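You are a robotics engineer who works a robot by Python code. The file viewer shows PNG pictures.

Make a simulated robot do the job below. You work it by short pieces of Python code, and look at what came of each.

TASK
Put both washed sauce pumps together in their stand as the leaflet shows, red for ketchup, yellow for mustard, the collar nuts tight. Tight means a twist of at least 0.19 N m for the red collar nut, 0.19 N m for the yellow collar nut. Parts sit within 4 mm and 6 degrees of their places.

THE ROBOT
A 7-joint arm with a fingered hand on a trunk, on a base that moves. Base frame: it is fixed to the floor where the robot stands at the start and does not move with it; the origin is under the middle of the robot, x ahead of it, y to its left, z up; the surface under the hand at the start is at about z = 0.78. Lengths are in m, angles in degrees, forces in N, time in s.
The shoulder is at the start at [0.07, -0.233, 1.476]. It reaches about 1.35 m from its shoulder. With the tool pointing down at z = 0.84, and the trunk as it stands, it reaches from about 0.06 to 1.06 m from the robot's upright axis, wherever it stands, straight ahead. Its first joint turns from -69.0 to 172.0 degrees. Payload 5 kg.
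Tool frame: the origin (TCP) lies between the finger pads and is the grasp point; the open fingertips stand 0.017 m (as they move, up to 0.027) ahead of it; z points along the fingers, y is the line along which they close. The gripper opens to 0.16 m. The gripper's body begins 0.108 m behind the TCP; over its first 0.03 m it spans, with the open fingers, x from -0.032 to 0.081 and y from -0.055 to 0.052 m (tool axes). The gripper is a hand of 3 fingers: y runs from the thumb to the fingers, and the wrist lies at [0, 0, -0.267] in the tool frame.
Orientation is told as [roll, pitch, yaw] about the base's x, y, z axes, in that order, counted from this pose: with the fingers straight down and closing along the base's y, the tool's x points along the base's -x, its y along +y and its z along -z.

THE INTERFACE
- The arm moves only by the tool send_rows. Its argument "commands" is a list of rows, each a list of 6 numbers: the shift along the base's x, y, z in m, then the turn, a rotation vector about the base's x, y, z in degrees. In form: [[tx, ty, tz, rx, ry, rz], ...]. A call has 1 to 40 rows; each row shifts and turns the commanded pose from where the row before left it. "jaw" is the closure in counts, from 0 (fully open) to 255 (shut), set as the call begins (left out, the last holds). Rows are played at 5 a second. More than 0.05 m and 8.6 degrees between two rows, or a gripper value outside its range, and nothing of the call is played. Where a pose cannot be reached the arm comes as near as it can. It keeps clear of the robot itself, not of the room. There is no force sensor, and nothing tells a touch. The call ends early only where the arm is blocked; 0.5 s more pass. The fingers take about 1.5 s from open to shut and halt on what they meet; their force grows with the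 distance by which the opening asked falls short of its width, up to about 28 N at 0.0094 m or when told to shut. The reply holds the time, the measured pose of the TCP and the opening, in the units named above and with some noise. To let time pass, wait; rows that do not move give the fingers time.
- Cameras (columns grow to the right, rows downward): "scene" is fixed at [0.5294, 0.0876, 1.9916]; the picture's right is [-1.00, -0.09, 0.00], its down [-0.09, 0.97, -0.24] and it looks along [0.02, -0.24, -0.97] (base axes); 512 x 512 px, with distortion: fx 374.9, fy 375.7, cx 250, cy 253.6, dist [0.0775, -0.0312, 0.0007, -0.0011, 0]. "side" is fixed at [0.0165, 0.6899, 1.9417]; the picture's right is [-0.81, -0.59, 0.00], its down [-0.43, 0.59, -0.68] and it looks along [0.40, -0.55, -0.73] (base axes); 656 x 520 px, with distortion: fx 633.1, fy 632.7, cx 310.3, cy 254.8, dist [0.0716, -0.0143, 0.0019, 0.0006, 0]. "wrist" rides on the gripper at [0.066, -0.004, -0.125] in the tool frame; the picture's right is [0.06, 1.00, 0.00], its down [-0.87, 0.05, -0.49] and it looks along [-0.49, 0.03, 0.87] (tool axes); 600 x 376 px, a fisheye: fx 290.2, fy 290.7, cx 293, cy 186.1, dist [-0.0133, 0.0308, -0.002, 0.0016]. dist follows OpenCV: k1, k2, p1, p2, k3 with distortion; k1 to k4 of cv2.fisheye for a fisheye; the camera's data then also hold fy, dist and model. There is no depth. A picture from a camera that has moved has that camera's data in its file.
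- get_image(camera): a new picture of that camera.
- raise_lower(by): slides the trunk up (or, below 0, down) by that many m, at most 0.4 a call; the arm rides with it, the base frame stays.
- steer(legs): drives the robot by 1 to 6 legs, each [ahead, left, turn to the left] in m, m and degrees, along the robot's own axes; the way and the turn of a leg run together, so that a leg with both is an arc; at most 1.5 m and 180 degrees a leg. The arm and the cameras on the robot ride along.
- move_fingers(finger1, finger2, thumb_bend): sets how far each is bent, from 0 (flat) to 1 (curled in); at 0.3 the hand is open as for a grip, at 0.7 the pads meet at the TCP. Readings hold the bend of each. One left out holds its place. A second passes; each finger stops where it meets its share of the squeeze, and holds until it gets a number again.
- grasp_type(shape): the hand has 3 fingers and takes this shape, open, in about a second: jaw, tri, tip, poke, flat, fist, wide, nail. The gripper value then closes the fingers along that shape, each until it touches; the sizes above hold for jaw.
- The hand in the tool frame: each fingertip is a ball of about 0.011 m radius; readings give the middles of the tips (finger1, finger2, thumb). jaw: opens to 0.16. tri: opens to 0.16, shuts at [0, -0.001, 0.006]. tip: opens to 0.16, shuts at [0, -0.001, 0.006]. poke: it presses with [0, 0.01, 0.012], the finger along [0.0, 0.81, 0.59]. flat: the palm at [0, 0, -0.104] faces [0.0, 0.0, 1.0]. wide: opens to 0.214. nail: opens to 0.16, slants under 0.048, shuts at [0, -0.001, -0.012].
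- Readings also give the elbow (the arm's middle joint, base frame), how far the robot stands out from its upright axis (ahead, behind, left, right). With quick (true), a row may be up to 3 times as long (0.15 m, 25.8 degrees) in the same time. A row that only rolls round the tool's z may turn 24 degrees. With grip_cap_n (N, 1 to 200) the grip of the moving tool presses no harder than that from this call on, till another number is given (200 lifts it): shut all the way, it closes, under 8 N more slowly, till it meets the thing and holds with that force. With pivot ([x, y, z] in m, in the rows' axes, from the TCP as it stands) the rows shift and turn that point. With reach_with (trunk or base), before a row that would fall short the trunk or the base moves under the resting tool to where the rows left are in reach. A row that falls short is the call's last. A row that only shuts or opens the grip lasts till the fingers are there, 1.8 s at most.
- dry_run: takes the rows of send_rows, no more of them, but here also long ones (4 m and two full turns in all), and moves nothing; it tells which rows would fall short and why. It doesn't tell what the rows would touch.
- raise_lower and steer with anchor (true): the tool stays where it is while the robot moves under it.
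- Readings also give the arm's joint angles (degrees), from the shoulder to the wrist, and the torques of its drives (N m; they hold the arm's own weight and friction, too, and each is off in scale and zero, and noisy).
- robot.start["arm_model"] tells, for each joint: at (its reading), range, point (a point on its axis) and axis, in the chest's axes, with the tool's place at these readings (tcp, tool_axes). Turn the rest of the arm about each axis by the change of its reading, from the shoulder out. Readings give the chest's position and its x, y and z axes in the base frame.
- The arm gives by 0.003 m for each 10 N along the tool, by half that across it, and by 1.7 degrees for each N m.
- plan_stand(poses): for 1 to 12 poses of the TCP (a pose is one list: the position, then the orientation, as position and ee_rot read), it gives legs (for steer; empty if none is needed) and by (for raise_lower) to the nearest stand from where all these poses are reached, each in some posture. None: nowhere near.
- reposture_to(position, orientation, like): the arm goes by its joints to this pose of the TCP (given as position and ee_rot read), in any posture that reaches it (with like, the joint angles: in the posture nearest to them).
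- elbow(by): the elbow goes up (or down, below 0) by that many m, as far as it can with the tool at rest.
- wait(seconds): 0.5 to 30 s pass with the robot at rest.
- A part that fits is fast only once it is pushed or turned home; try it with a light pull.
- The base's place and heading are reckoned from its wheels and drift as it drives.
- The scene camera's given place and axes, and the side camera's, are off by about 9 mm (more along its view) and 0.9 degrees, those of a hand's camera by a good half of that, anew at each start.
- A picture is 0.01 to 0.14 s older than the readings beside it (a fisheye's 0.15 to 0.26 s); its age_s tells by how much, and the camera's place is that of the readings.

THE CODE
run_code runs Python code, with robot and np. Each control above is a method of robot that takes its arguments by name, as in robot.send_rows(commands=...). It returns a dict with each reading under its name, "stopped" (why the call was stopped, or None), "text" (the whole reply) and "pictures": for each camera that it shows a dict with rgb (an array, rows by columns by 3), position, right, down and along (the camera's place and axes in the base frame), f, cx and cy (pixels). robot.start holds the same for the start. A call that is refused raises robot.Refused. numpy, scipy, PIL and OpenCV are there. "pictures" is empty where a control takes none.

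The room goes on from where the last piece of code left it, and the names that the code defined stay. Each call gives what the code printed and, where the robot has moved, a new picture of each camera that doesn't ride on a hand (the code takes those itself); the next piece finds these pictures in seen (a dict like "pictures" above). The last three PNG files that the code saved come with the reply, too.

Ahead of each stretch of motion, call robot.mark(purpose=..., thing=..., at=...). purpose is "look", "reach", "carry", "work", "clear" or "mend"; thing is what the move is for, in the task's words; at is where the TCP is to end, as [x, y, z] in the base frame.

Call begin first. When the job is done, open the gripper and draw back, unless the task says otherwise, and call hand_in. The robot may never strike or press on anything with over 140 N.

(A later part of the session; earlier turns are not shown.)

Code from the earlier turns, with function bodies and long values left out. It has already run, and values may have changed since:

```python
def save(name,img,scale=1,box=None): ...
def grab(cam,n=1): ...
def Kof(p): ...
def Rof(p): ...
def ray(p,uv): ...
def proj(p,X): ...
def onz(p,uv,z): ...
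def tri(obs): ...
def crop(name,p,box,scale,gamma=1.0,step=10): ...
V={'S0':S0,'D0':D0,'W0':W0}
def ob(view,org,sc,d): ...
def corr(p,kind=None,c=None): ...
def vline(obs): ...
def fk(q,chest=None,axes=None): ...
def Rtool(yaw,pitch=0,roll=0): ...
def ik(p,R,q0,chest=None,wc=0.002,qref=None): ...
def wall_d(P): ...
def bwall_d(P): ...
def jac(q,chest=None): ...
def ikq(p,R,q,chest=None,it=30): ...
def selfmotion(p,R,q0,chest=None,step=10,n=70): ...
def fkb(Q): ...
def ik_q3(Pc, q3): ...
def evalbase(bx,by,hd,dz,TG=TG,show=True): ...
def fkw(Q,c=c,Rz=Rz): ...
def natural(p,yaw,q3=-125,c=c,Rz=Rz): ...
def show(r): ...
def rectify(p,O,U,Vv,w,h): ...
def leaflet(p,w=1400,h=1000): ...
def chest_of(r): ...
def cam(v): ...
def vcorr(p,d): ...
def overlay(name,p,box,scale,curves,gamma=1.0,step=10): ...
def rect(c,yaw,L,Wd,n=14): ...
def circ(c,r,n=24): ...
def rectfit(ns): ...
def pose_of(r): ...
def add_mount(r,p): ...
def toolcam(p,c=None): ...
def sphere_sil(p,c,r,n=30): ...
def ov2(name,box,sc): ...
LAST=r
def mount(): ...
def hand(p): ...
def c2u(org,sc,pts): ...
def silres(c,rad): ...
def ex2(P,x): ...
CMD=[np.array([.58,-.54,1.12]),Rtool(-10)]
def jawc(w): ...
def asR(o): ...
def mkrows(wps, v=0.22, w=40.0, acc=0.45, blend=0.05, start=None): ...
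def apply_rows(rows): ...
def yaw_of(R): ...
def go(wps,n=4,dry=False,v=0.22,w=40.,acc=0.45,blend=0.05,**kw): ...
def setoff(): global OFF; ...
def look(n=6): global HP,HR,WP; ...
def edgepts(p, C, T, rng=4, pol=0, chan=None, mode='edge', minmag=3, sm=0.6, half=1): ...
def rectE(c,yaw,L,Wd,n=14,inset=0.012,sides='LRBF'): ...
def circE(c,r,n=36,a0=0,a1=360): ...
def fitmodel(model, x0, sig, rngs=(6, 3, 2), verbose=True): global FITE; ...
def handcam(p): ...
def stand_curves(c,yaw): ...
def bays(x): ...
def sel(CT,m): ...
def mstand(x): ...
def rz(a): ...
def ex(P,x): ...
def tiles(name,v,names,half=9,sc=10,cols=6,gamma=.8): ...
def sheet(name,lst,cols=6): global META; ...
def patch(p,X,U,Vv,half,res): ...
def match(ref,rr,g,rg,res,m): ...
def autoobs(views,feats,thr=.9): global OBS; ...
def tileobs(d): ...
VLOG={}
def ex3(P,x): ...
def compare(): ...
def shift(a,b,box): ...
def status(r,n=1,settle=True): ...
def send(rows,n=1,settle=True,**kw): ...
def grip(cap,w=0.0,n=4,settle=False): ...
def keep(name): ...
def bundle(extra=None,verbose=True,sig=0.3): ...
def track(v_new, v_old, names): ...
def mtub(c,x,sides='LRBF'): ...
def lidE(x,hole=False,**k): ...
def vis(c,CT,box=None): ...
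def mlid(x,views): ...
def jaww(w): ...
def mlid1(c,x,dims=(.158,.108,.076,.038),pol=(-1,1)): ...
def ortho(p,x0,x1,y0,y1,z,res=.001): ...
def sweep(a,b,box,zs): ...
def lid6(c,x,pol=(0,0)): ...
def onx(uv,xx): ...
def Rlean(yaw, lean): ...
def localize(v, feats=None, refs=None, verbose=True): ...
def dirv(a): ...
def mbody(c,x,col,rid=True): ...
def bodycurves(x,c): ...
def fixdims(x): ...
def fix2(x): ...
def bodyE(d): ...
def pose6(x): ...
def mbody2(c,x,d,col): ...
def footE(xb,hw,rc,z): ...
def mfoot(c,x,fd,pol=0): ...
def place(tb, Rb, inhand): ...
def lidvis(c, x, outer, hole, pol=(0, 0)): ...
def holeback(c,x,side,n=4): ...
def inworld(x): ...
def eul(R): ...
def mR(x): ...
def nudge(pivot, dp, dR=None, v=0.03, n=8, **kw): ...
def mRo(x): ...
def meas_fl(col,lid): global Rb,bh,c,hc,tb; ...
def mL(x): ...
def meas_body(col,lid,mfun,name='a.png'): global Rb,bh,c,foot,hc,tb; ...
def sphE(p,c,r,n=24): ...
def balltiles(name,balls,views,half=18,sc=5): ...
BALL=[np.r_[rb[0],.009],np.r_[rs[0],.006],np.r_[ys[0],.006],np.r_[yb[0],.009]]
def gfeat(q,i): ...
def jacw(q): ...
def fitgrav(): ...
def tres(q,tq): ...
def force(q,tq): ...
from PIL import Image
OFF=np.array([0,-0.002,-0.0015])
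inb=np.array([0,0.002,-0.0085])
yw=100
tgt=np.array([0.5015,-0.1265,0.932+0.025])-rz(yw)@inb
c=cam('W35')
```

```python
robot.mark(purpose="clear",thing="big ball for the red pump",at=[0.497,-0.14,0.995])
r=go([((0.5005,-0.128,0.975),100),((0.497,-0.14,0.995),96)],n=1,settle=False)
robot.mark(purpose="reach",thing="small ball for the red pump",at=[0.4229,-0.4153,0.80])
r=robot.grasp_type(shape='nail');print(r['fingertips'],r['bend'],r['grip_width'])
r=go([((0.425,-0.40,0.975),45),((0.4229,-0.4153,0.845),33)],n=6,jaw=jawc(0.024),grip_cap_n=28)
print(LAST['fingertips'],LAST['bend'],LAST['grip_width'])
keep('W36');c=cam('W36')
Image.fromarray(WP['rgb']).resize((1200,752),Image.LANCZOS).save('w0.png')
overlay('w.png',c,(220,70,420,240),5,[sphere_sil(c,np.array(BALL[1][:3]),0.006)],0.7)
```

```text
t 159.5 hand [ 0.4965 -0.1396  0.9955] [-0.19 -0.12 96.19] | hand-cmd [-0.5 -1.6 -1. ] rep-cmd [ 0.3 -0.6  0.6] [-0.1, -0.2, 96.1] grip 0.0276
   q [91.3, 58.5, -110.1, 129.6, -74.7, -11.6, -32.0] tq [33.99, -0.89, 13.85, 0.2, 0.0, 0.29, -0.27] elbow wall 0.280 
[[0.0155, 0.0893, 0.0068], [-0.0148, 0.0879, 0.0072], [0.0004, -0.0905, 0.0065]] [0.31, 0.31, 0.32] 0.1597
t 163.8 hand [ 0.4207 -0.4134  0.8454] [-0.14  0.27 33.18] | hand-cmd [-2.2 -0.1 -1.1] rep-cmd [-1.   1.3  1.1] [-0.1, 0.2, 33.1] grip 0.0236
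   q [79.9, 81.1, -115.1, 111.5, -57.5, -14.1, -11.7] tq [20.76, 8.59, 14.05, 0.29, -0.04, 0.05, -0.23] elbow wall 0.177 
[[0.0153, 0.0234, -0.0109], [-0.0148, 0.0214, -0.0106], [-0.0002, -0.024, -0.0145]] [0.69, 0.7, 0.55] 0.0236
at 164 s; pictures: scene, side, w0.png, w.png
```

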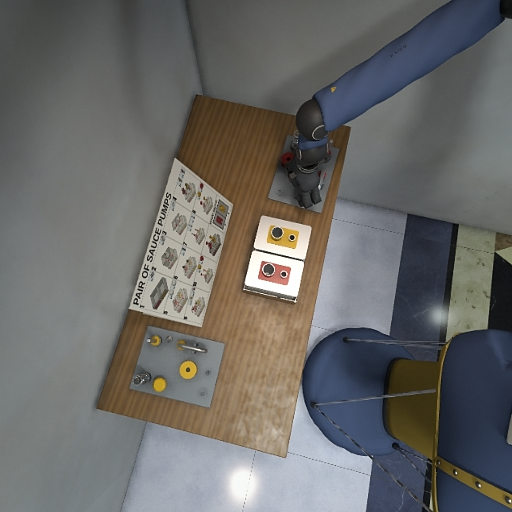

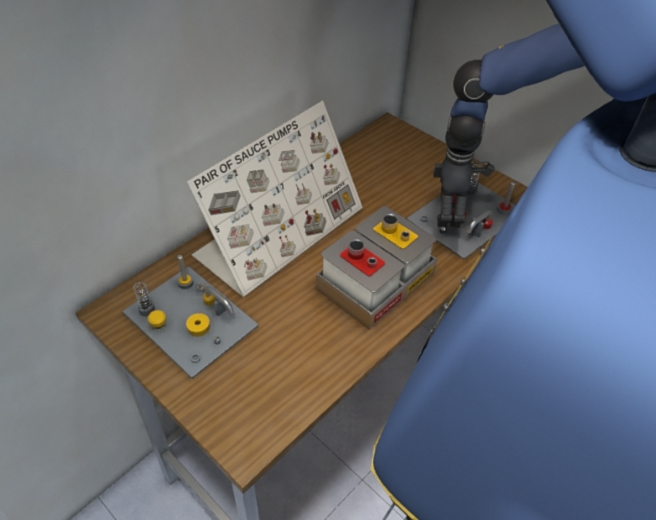

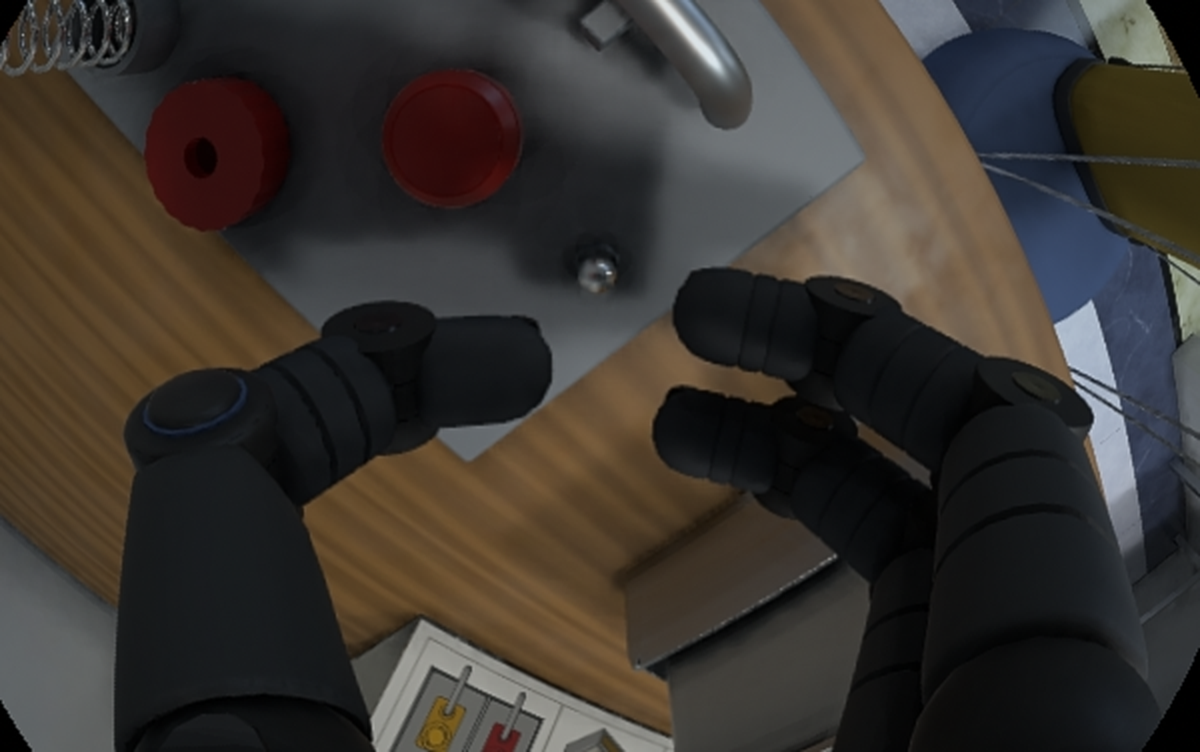

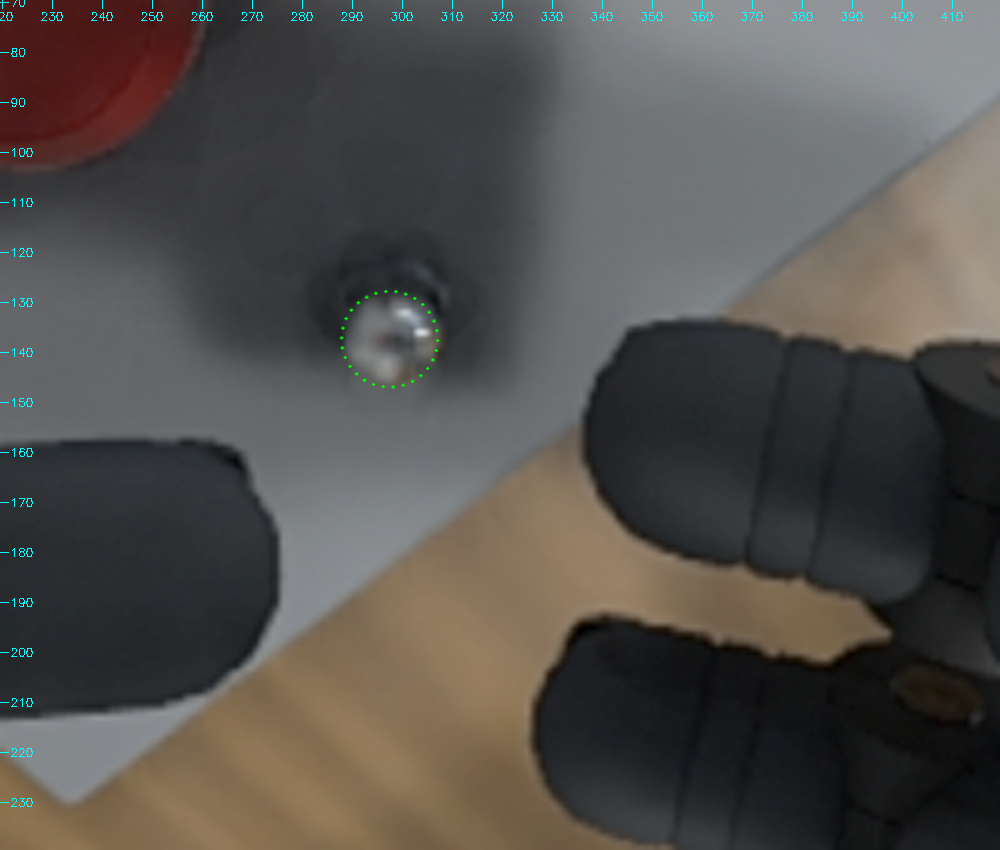

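```python
tc=toolcam(WP)
tips=np.array(LAST['fingertips'])
overlay('w.png',tc,(150,110,450,260),4,[sphere_sil(tc,t,0.011,40) for t in tips],0.45)
def onx(c,uv,x):
    d=ray(c,uv)[0];return c['position']+d*(x-c['position'][0])/d[0]
for x in (0.004,0.006,0.008,0.010): print('thumb nail',x,onx(tc,(268,161),x),' f2 nail',onx(tc,(334,196),x-0.015),'f1',onx(tc,(345,136),x+0.015))
for x in (0.011,0.013): print('DIP thumb',onx(tc,(189,164),x),'f1',onx(tc,(427,146),x+.015),'f2',onx(tc,(407,208),x-.015))
print(tips)
crop('w2.png',WP,(240,125,380,245),8,0.45)
```

```text
thumb nail 0.004 [ 0.004  -0.0171  0.0022]  f2 nail [-0.011   0.0156 -0.0005] f1 [0.019  0.0169 0.0023]
thumb nail 0.006 [ 0.006  -0.0168 -0.0021]  f2 nail [-0.009   0.0149 -0.0038] f1 [ 0.021   0.0157 -0.0036]
thumb nail 0.008 [ 0.008  -0.0165 -0.0064]  f2 nail [-0.007   0.0142 -0.0072] f1 [ 0.023   0.0145 -0.0094]
thumb nail 0.01 [ 0.01   -0.0162 -0.0107]  f2 nail [-0.005   0.0136 -0.0105] f1 [ 0.025   0.0132 -0.0152]
DIP thumb [ 0.011  -0.0476 -0.0196] f1 [ 0.026   0.0466 -0.0194] f2 [-0.004   0.0459 -0.0188]
DIP thumb [ 0.013  -0.046  -0.0237] f1 [ 0.028   0.0434 -0.0252] f2 [-0.002   0.0442 -0.0219]
[[ 0.0153  0.0234 -0.0109]
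 [-0.0148  0.0214 -0.0106]
 [-0.0002 -0.024  -0.0145]]
at 164 s; pictures: w.png, w2.png
```

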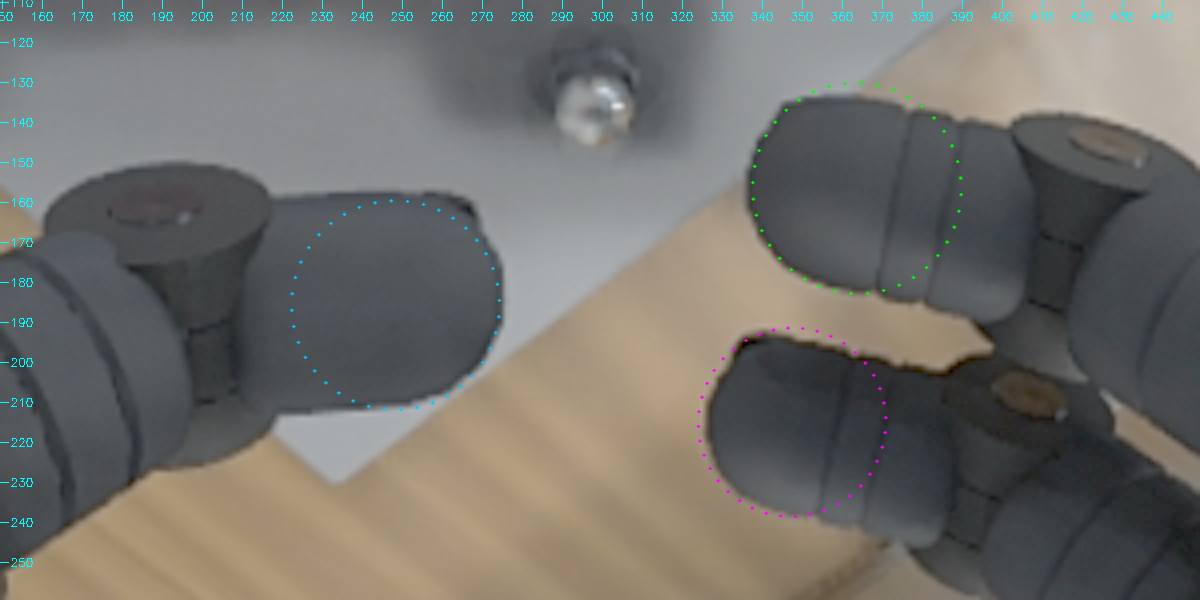

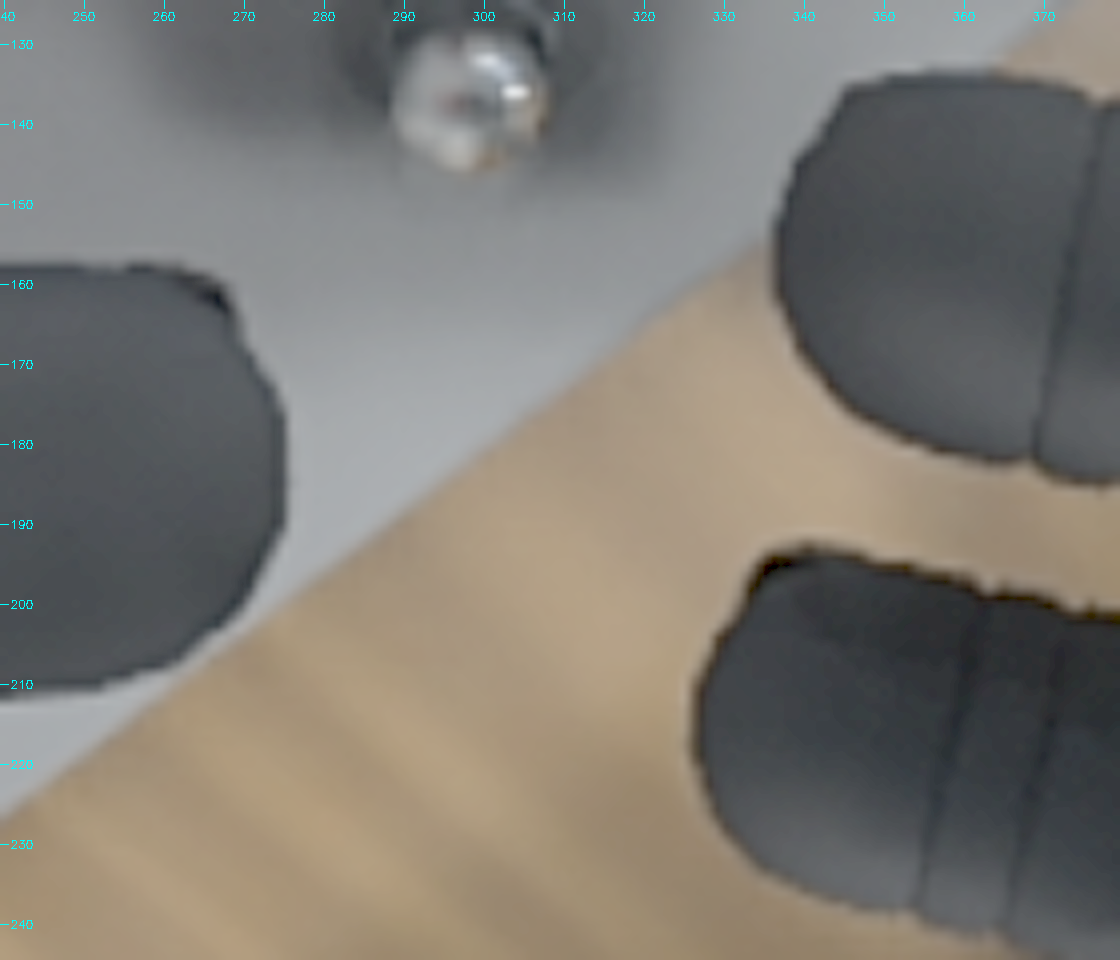

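```python
c=cam('W36')
b=onz(c,(298.3,137.3),0.7944);b=np.array(b).reshape(-1);print(b)
setoff();print(OFF)
OFF=np.array([-0.0012,-0.0008,-0.0012])
tgt=b-rz(33)@np.array([0,0.004,0]);tgt[2]=0.7865
r=go([(tgt+[0,0,0.015],33,0.1),(tgt,33,0.03)],n=6)
keep('W37');c=cam('W37');hc=handcam(WP)
print(force(np.array(LAST['joint angles']),np.array(LAST['joint torques'])))
overlay('w.png',hc,(220,100,420,270),5,[sphere_sil(hc,np.array([0,0.004,0.7944-HP[2]]),0.006)],0.55)
```

```text
[ 0.4226 -0.4148  0.7944]
[-0.0022 -0.0001 -0.0011]
t 166.0 hand [ 0.4253 -0.4194  0.7857] [-0.22  0.3  33.2 ] | hand-cmd [-0.7 -2.  -2. ] rep-cmd [-0.7 -0.7 -0.1] [0.0, 0.2, 33.1] grip 0.0235
   q [74.3, 77.4, -116.1, 106.2, -50.6, -14.4, -13.9] tq [22.47, 11.83, 12.64, -0.08, -0.13, 0.1, -0.24] elbow wall 0.186 
[-0.0543  0.3791 -2.3385]
at 166 s; pictures: scene, side, w.png
```

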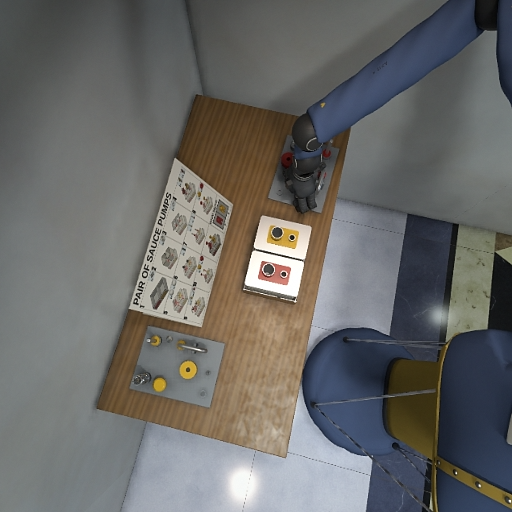

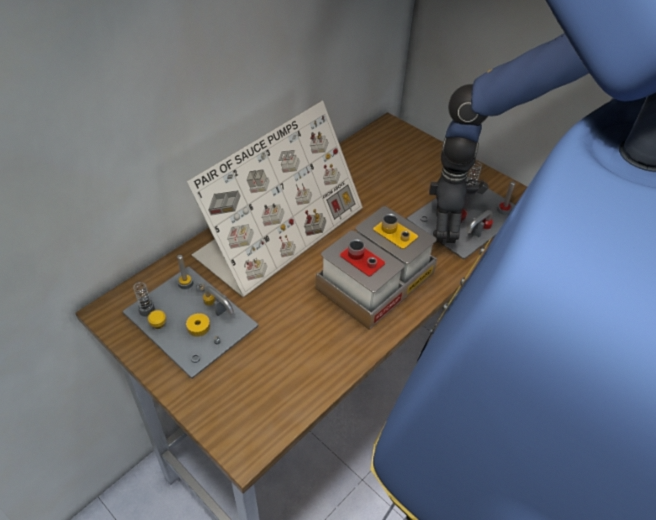

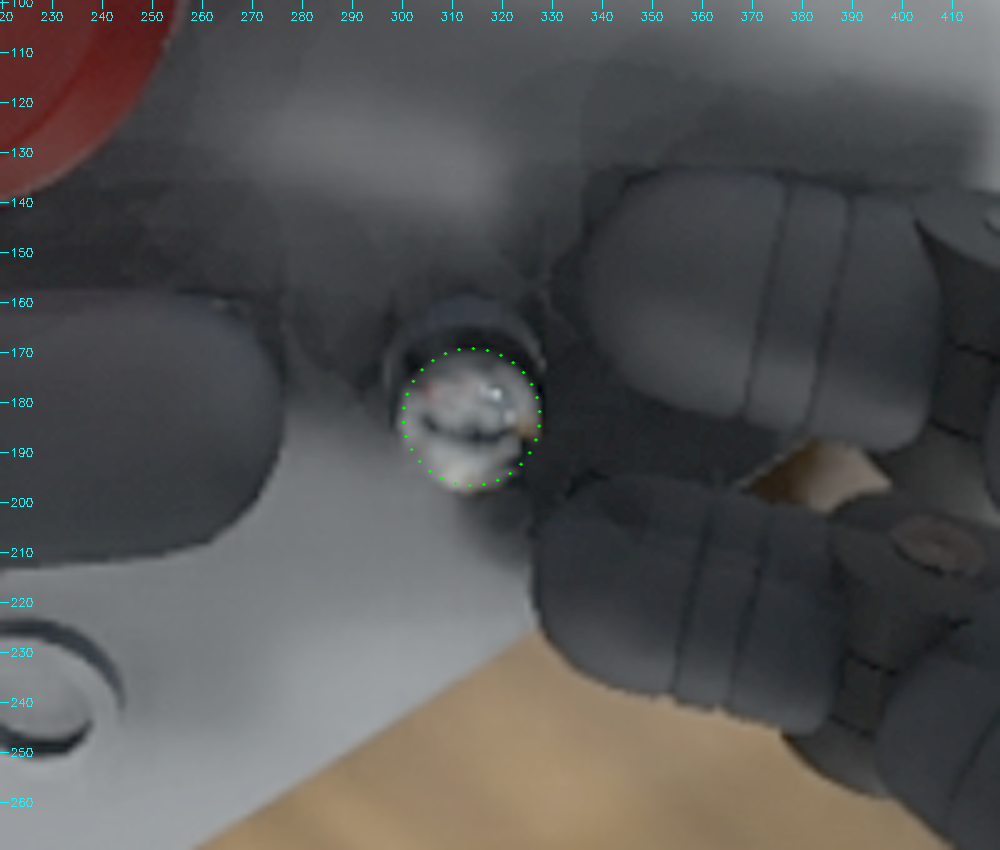

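```python
r=send([[0,0,-0.0025,0,0,0]],1,settle=False)
r=send([[0]*6],4,settle=True,jaw=255,grip_cap_n=5)
print(LAST['fingertips'],LAST['bend'],LAST['grip_width'])
keep('W38');hc=handcam(WP)
print(force(np.array(LAST['joint angles']),np.array(LAST['joint torques'])))
overlay('w.png',hc,(220,100,420,270),5,[sphere_sil(hc,np.array([0,0.004,0.7944-HP[2]]),0.006)],0.55)
```

```text
t 166.6 hand [ 0.4247 -0.4197  0.7853] [-0.04  0.18 33.16] | hand-cmd [-1.3 -2.4  0.1] rep-cmd [0.2 0.5 2.8] [0.1, 0.2, 33.1] grip 0.0236
   q [74.2, 77.4, -116.0, 106.1, -50.5, -14.2, -14.0] tq [20.43, 12.51, 11.39, -1.21, -0.25, -0.21, -0.37] elbow wall 0.187 
t 168.0 hand [ 0.4255 -0.4195  0.7845] [-0.13  0.21 33.18] | hand-cmd [-0.4 -2.2 -0.7] rep-cmd [0.3 0.2 2.4] [-0.1, 0.2, 33.1] grip 0.0001
   q [74.2, 77.4, -116.0, 106.1, -50.5, -14.4, -14.0] tq [21.05, 11.62, 11.79, 0.46, -0.3, 0.34, -0.45] elbow wall 0.187 
[[0.0145, 0.0089, -0.0121], [-0.0153, 0.009, -0.012], [-0.0004, -0.0119, -0.0132]] [0.75, 0.75, 0.85] 0.0001
[ 0.7217 -0.3666 -0.782 ]
at 168 s; pictures: scene, side, w.png
```

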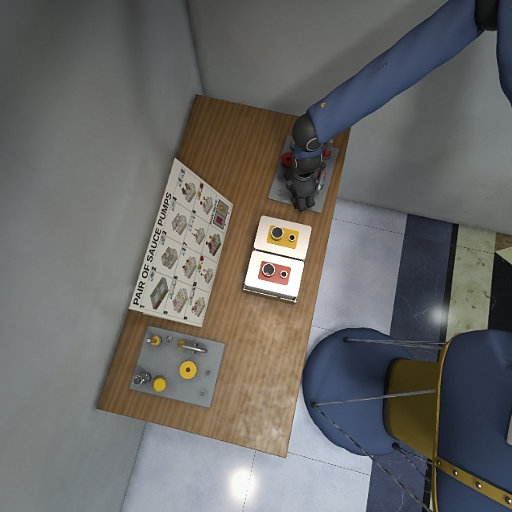

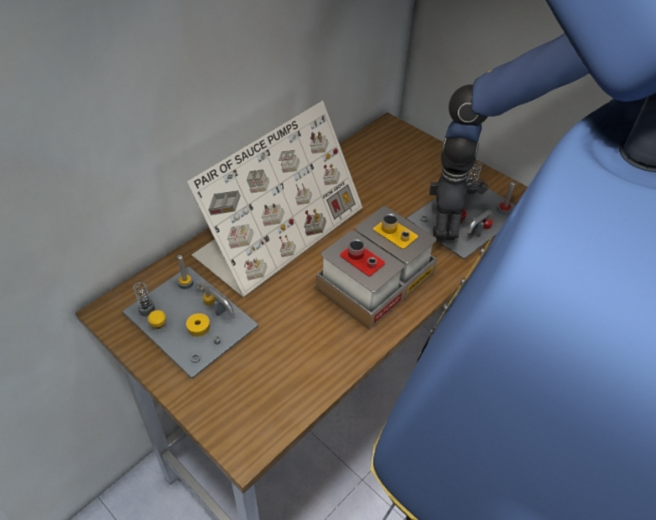

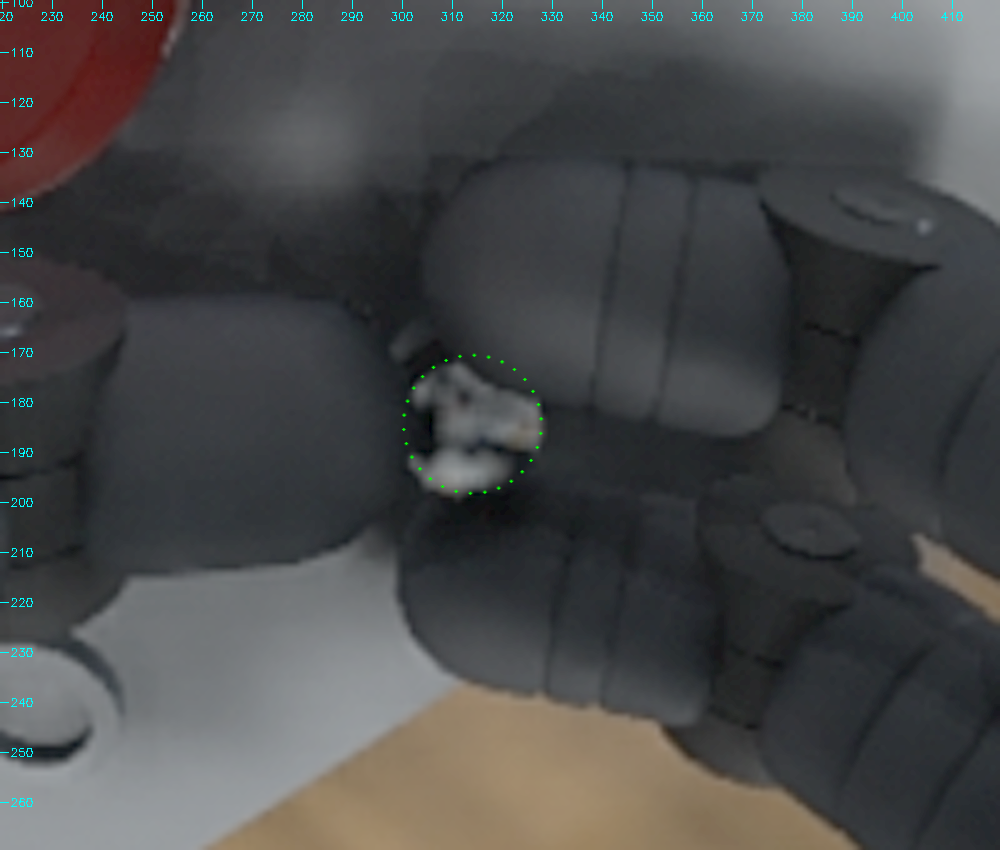

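```python
robot.mark(purpose="carry",thing="small ball for the red pump",at=[0.456,-0.120,0.921])
r=send([[0,0,0.004,0,0,0],[0,0,0.008,0,0,0],[0,0,0.008,0,0,0]],4,settle=True)
print(LAST['fingertips'],LAST['bend'],LAST['grip_width'])
keep('W39');hc=handcam(WP)
overlay('w.png',hc,(220,100,420,270),5,[sphere_sil(hc,np.array([0,0.004,0.0099]),0.006)],0.55)
```

```text
t 169.7 hand [ 0.4238 -0.4206  0.8024] [-0.1   0.22 33.15] | hand-cmd [-2.2 -3.3 -2.8] rep-cmd [ 0.4 -2.4 -0.7] [0.0, 0.2, 33.1] grip 0.0001
   q [75.3, 78.6, -114.9, 107.4, -52.7, -14.2, -13.7] tq [22.4, 10.61, 13.27, 0.74, -0.3, 0.24, -0.34] elbow wall 0.182 
[[0.014, 0.0057, -0.0139], [-0.0149, 0.0048, -0.0133], [0.0008, -0.0092, -0.0151]] [0.76, 0.76, 0.86] 0.0001
at 170 s; pictures: scene, side, w.png
```

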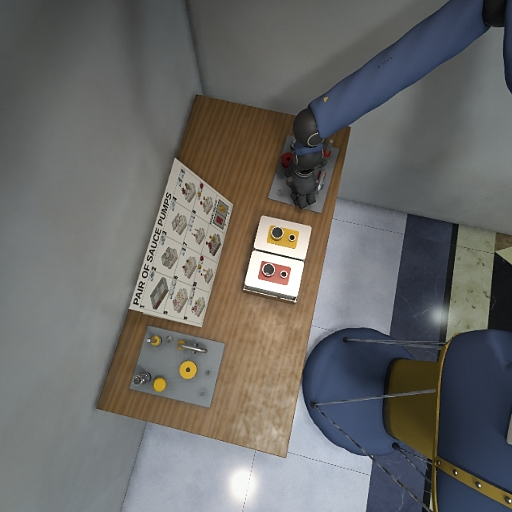

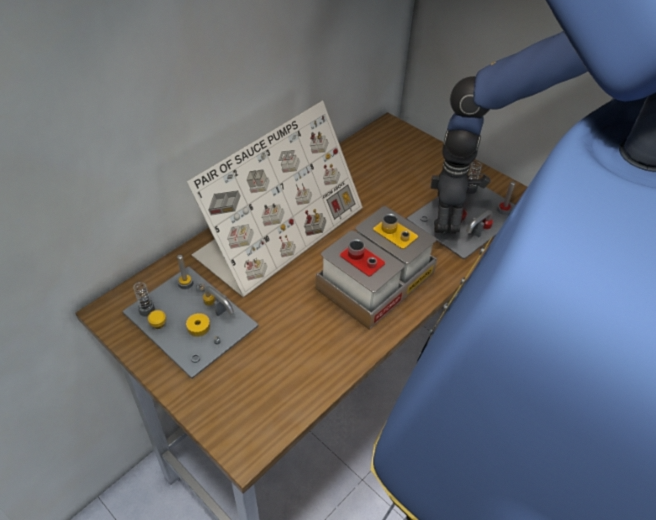

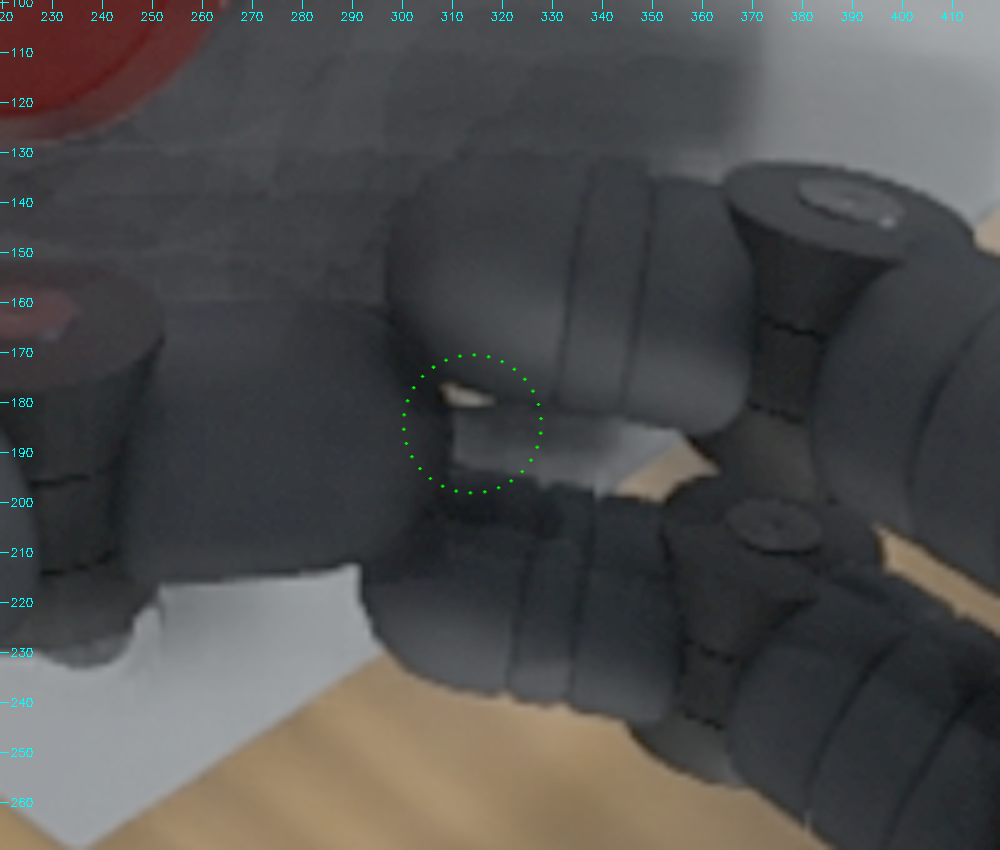

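```python
def tipfit(v,tips,arcs):
    tc=toolcam(V[v]);out=[]
    return tc
ims=[]
T={'W33':[[0.015,0.0152,0.006],[-0.015,0.0122,0.006],[0,-0.0153,0.0046]],'W38':[[0.0145,0.0089,-0.0121],[-0.0153,0.009,-0.012],[-0.0004,-0.0119,-0.0132]],'W39':[[0.014,0.0057,-0.0139],[-0.0149,0.0048,-0.0133],[0.0008,-0.0092,-0.0151]]}
for v,bl in (('W33',(0.0005,0.003,0.0085,0.009)),('W38',(0,0.004,-0.0099,0.006))):
    tc=toolcam(V[v])
    ims.append(overlay(None,tc,(250,110,380,245),6,[sphere_sil(tc,np.array(t),0.011,40) for t in T[v]]+[sphere_sil(tc,np.array(bl[:3]),bl[3],30)],0.45))
Image.fromarray(np.hstack(ims)).save('w.png')
c=cam('W37');b=np.array(onz(c,(313.5,184),0.7944)).reshape(-1);print(b)
overlay('w2.png',c,(280,145,350,215),12,[sphere_sil(c,b,0.006),circ(np.r_[b[:2],0.783],0.0073,40),circ(np.r_[b[:2],0.789],0.0073,40)],0.45)
```

```text
[ 0.4236 -0.4157  0.7944]
at 170 s; pictures: w.png, w2.png
```

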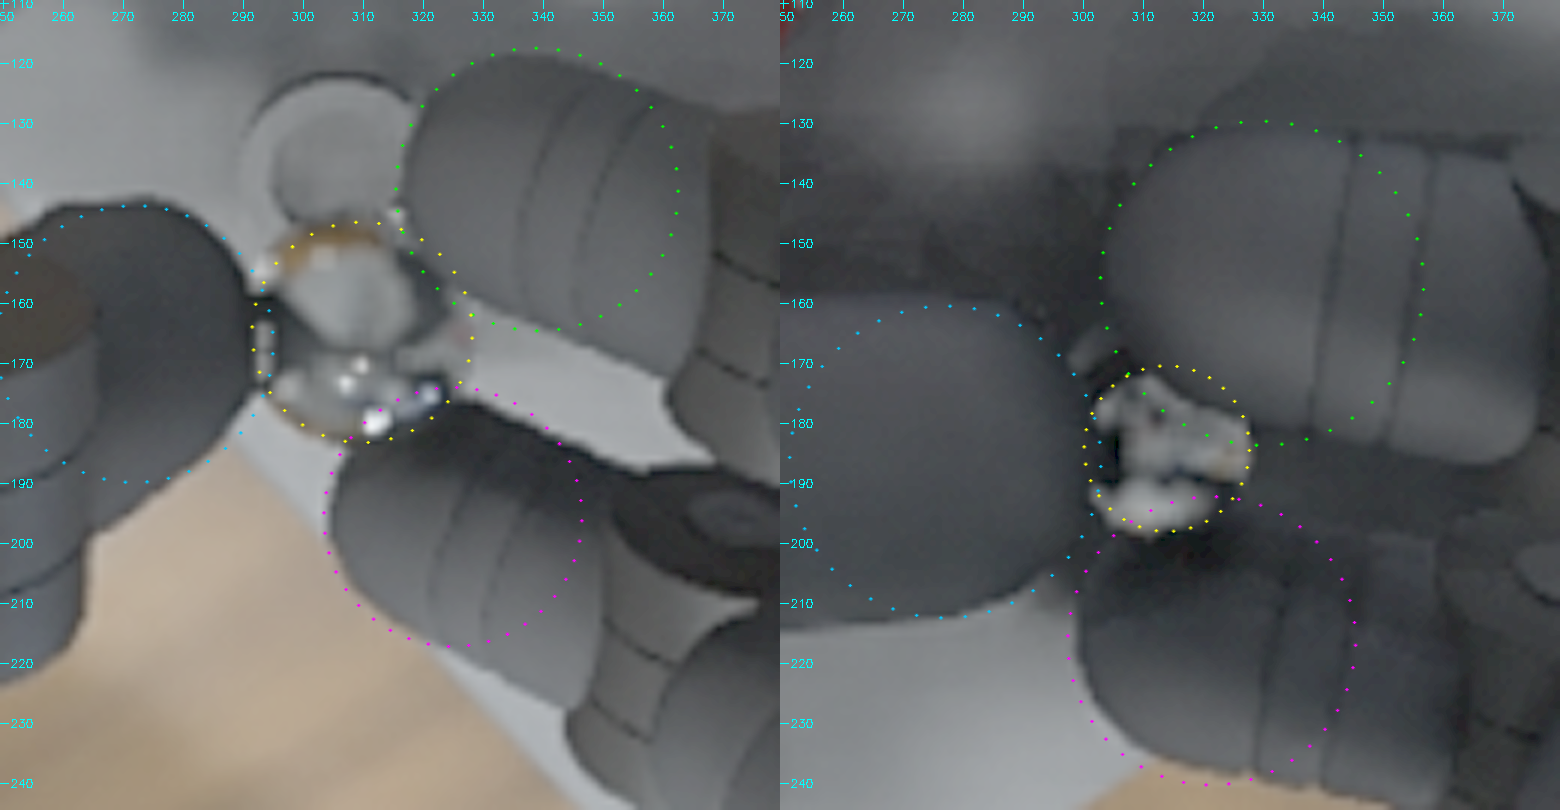

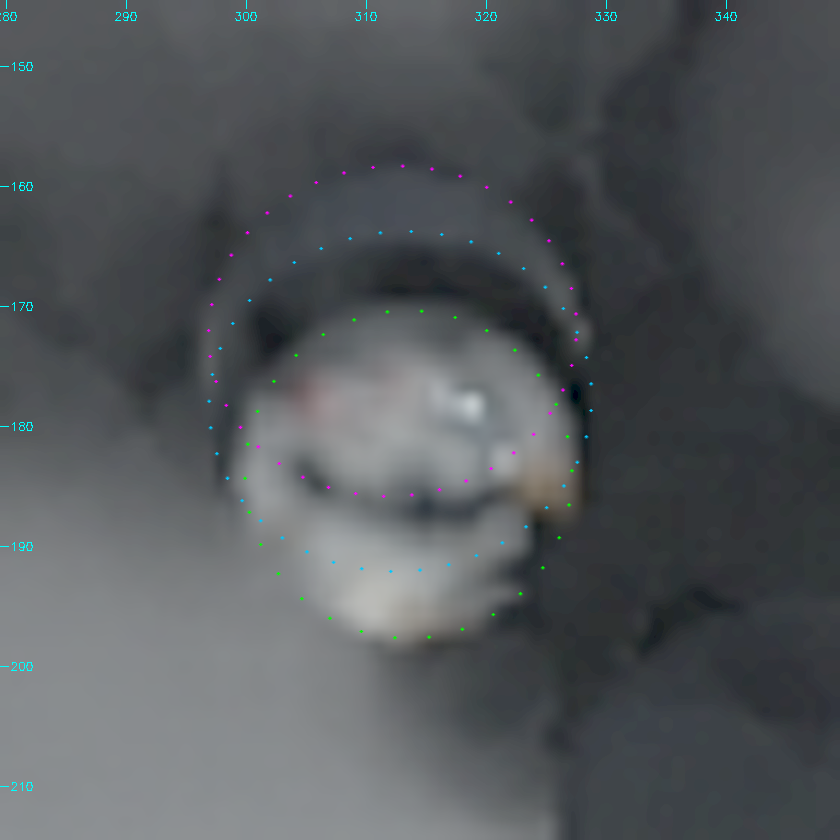

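```python
robot.mark(purpose="mend",thing="small ball for the red pump",at=[0.4265,-0.411,0.785])
# hand pose that had the ball at (0,+4 mm): command of W37
P37=VLOG['W37'][2]
d=rz(33)@np.array([0.0072,0.0043,0])
tgt=P37+d;tgt[2]=P37[2]-0.001
rows=np.r_[[[0,0,0.001,0,0,0]],[[0,0,0.001,0,0,0]]]
st=[CMD[0]+[0,0,0.002],CMD[1]]
rows=np.r_[rows,mkrows([(np.r_[tgt[:2],CMD[0][2]],CMD[1]),(tgt,CMD[1])],v=0.03,acc=.15,blend=0.004,start=st)]
r=send(rows,6,jaw=jawc(0.024))
print(LAST['fingertips'],LAST['bend'],LAST['grip_width'])
keep('W40');hc=handcam(WP)
print(force(np.array(LAST['joint angles']),np.array(LAST['joint torques'])))
overlay('w.png',hc,(220,100,420,270),5,[sphere_sil(hc,np.array([-0.0075,-0.0005,0.7944-HP[2]]),0.006)],0.55)
```

```text
t 172.3 hand [ 0.4279 -0.4125  0.7851] [-0.1   0.2  33.13] | hand-cmd [-1.7 -2.7 -1.6] rep-cmd [-0.9 -1.6 -0.6] [0.0, 0.2, 33.1] grip 0.0242
   q [75.3, 76.8, -117.2, 106.5, -50.5, -14.5, -13.0] tq [21.67, 11.27, 11.31, 0.93, -0.23, 0.15, -0.36] elbow wall 0.189 
[[0.0156, 0.022, -0.0118], [-0.0146, 0.0214, -0.0115], [0.0004, -0.0238, -0.0131]] [0.7, 0.7, 0.55] 0.0242
[ 0.4499  0.0739 -0.3709]
at 172 s; pictures: scene, side, w.png
```

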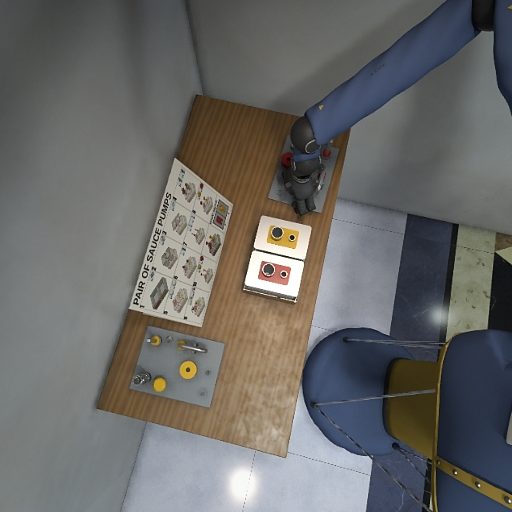

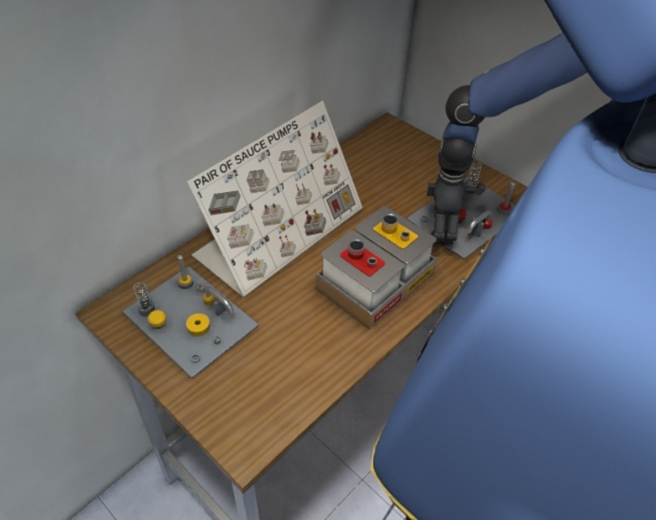

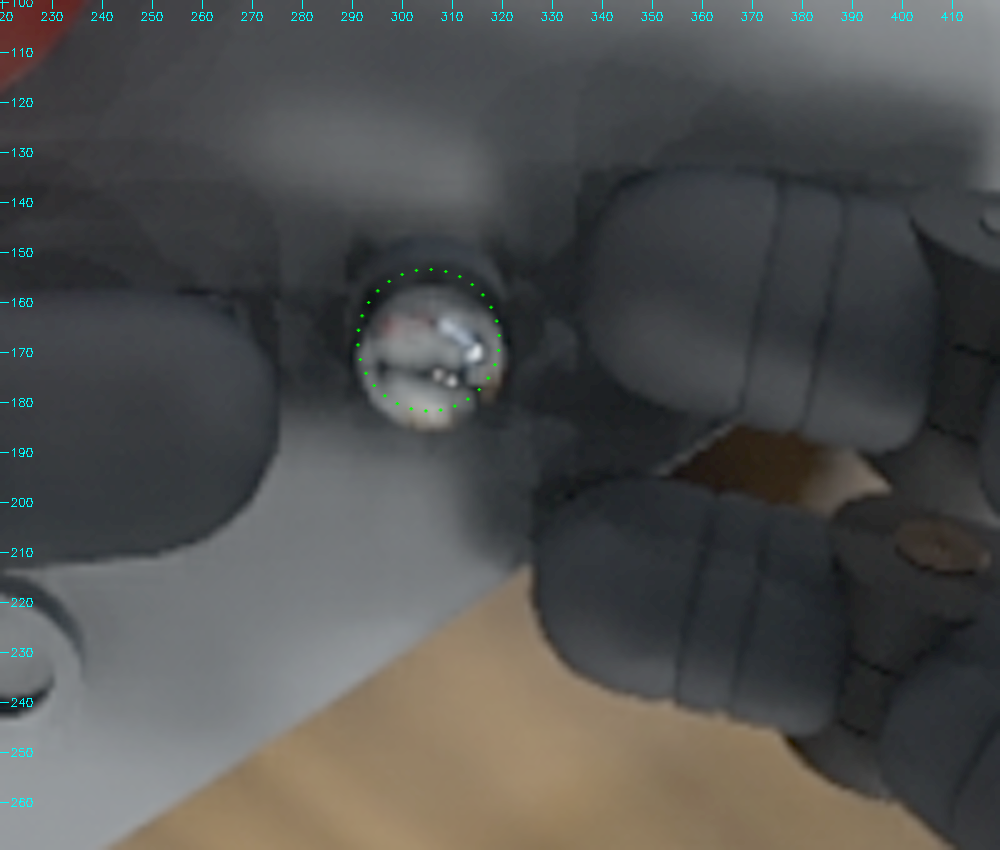

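```python
d=rz(33)@np.array([0.0014,0,-0.0017])
r=send([np.r_[d,0,0,0]],1,settle=False)
r=send([[0]*6],6,settle=True,jaw=255,grip_cap_n=3)
print(LAST['fingertips'],LAST['bend'],LAST['grip_width'])
keep('W41');hc=handcam(WP)
print(force(np.array(LAST['joint angles']),np.array(LAST['joint torques'])))
overlay('w.png',hc,(220,100,420,270),5,[sphere_sil(hc,np.array([-0.0075,-0.0005,0.7944-HP[2]]),0.006)],0.55)
```

```text
t 172.8 hand [ 0.4275 -0.4123  0.785 ] [-0.07  0.2  33.2 ] | hand-cmd [-3.3 -3.2 -0. ] rep-cmd [-1.8 -1.8  0.9] [0.0, 0.2, 33.1] grip 0.0242
   q [75.3, 76.7, -117.2, 106.5, -50.5, -14.5, -13.0] tq [21.33, 8.89, 11.62, 0.92, 0.06, 0.6, -0.32] elbow wall 0.189 
t 174.0 hand [ 0.4298 -0.4111  0.7847] [-0.08  0.25 33.17] | hand-cmd [-1.  -2.  -0.3] rep-cmd [-1.2 -0.2  0.7] [0.0, 0.2, 33.1] grip 0.0044
   q [75.3, 76.6, -117.2, 106.4, -50.6, -14.5, -12.9] tq [21.1, 10.24, 10.95, -0.82, 0.11, -0.07, -0.35] elbow wall 0.191 
[[0.015, 0.0152, -0.0116], [-0.0148, 0.0093, -0.0118], [-0.0003, -0.0144, -0.0126]] [0.73, 0.75, 0.6] 0.0044
[-0.8989  0.7362  3.9158]
at 174 s; pictures: scene, side, w.png
```

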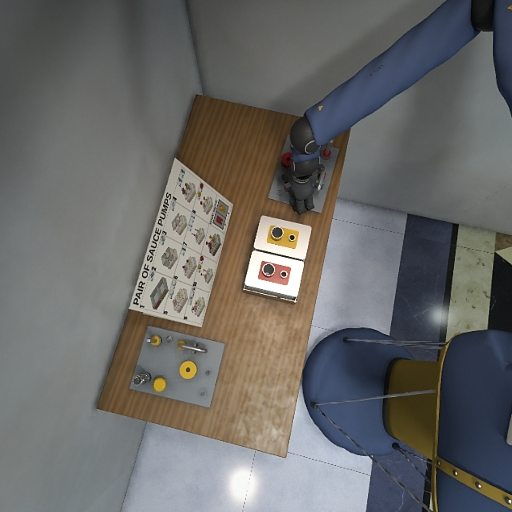

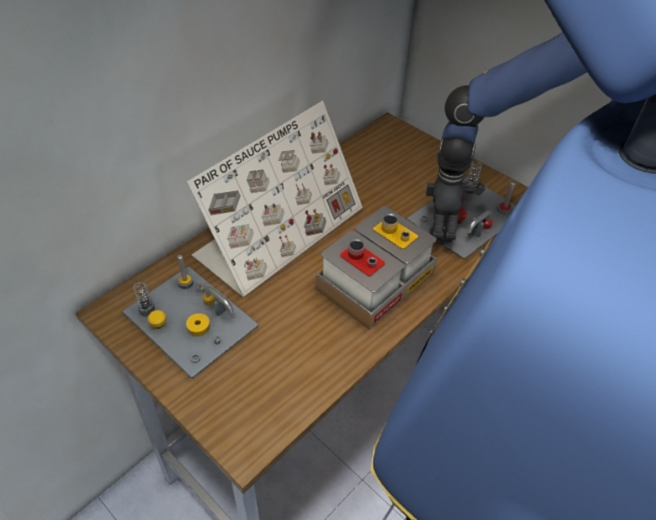

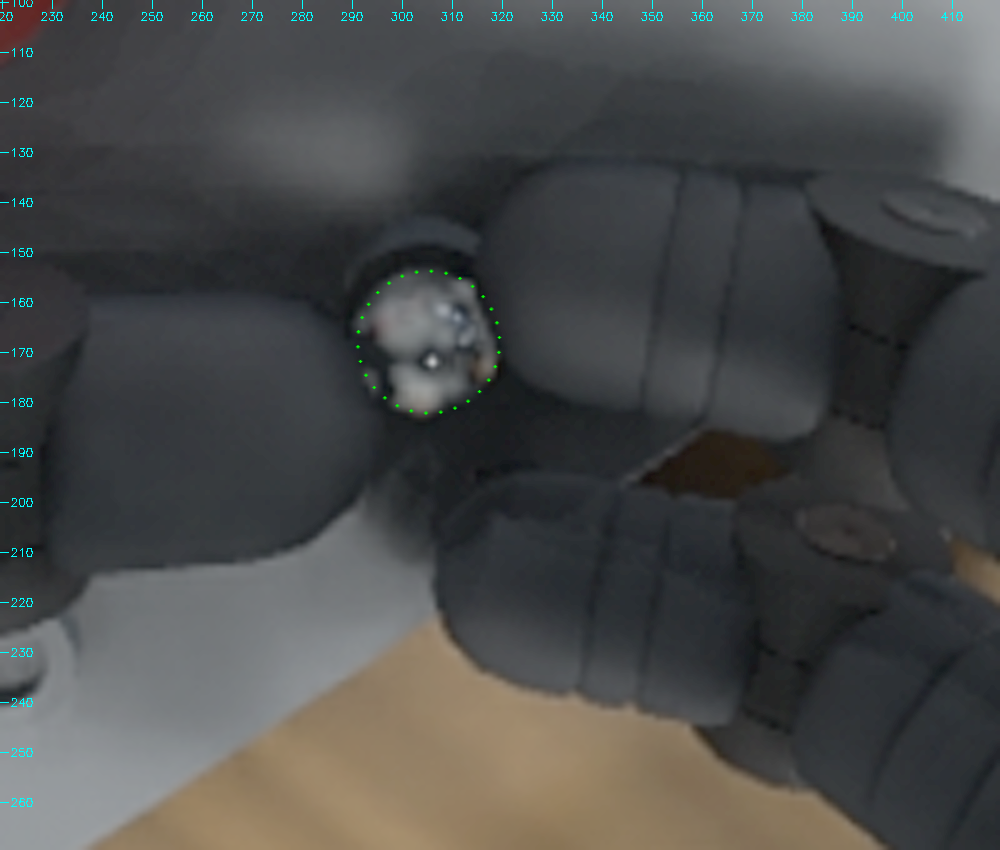

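```python
robot.mark(purpose="carry",thing="small ball for the red pump",at=[0.456,-0.120,0.921])
r=send([[0,0,0.002,0,0,0],[0,0,0.004,0,0,0],[0,0,0.006,0,0,0],[0,0,0.008,0,0,0]],6,settle=True)
print(LAST['fingertips'],LAST['bend'],LAST['grip_width'])
keep('W42');hc=handcam(WP)
overlay('w.png',hc,(220,100,420,270),5,[sphere_sil(hc,np.array([-0.0075,-0.0005,0.0097]),0.006)],0.55)
```

```text
t 175.8 hand [ 0.4285 -0.4113  0.8022] [-0.16  0.15 33.19] | hand-cmd [-2.4 -2.2 -2.8] rep-cmd [-0.7 -1.5 -1.4] [-0.1, 0.2, 33.1] grip 0.0036
   q [76.3, 77.9, -116.1, 107.9, -52.7, -14.5, -12.5] tq [22.72, 8.71, 13.07, 0.79, -0.19, 0.19, -0.29] elbow wall 0.187 
[[0.0146, 0.0135, -0.0112], [-0.0148, 0.0093, -0.0118], [0.0001, -0.0138, -0.0139]] [0.73, 0.75, 0.6] 0.0036
at 176 s; pictures: scene, side, w.png
```

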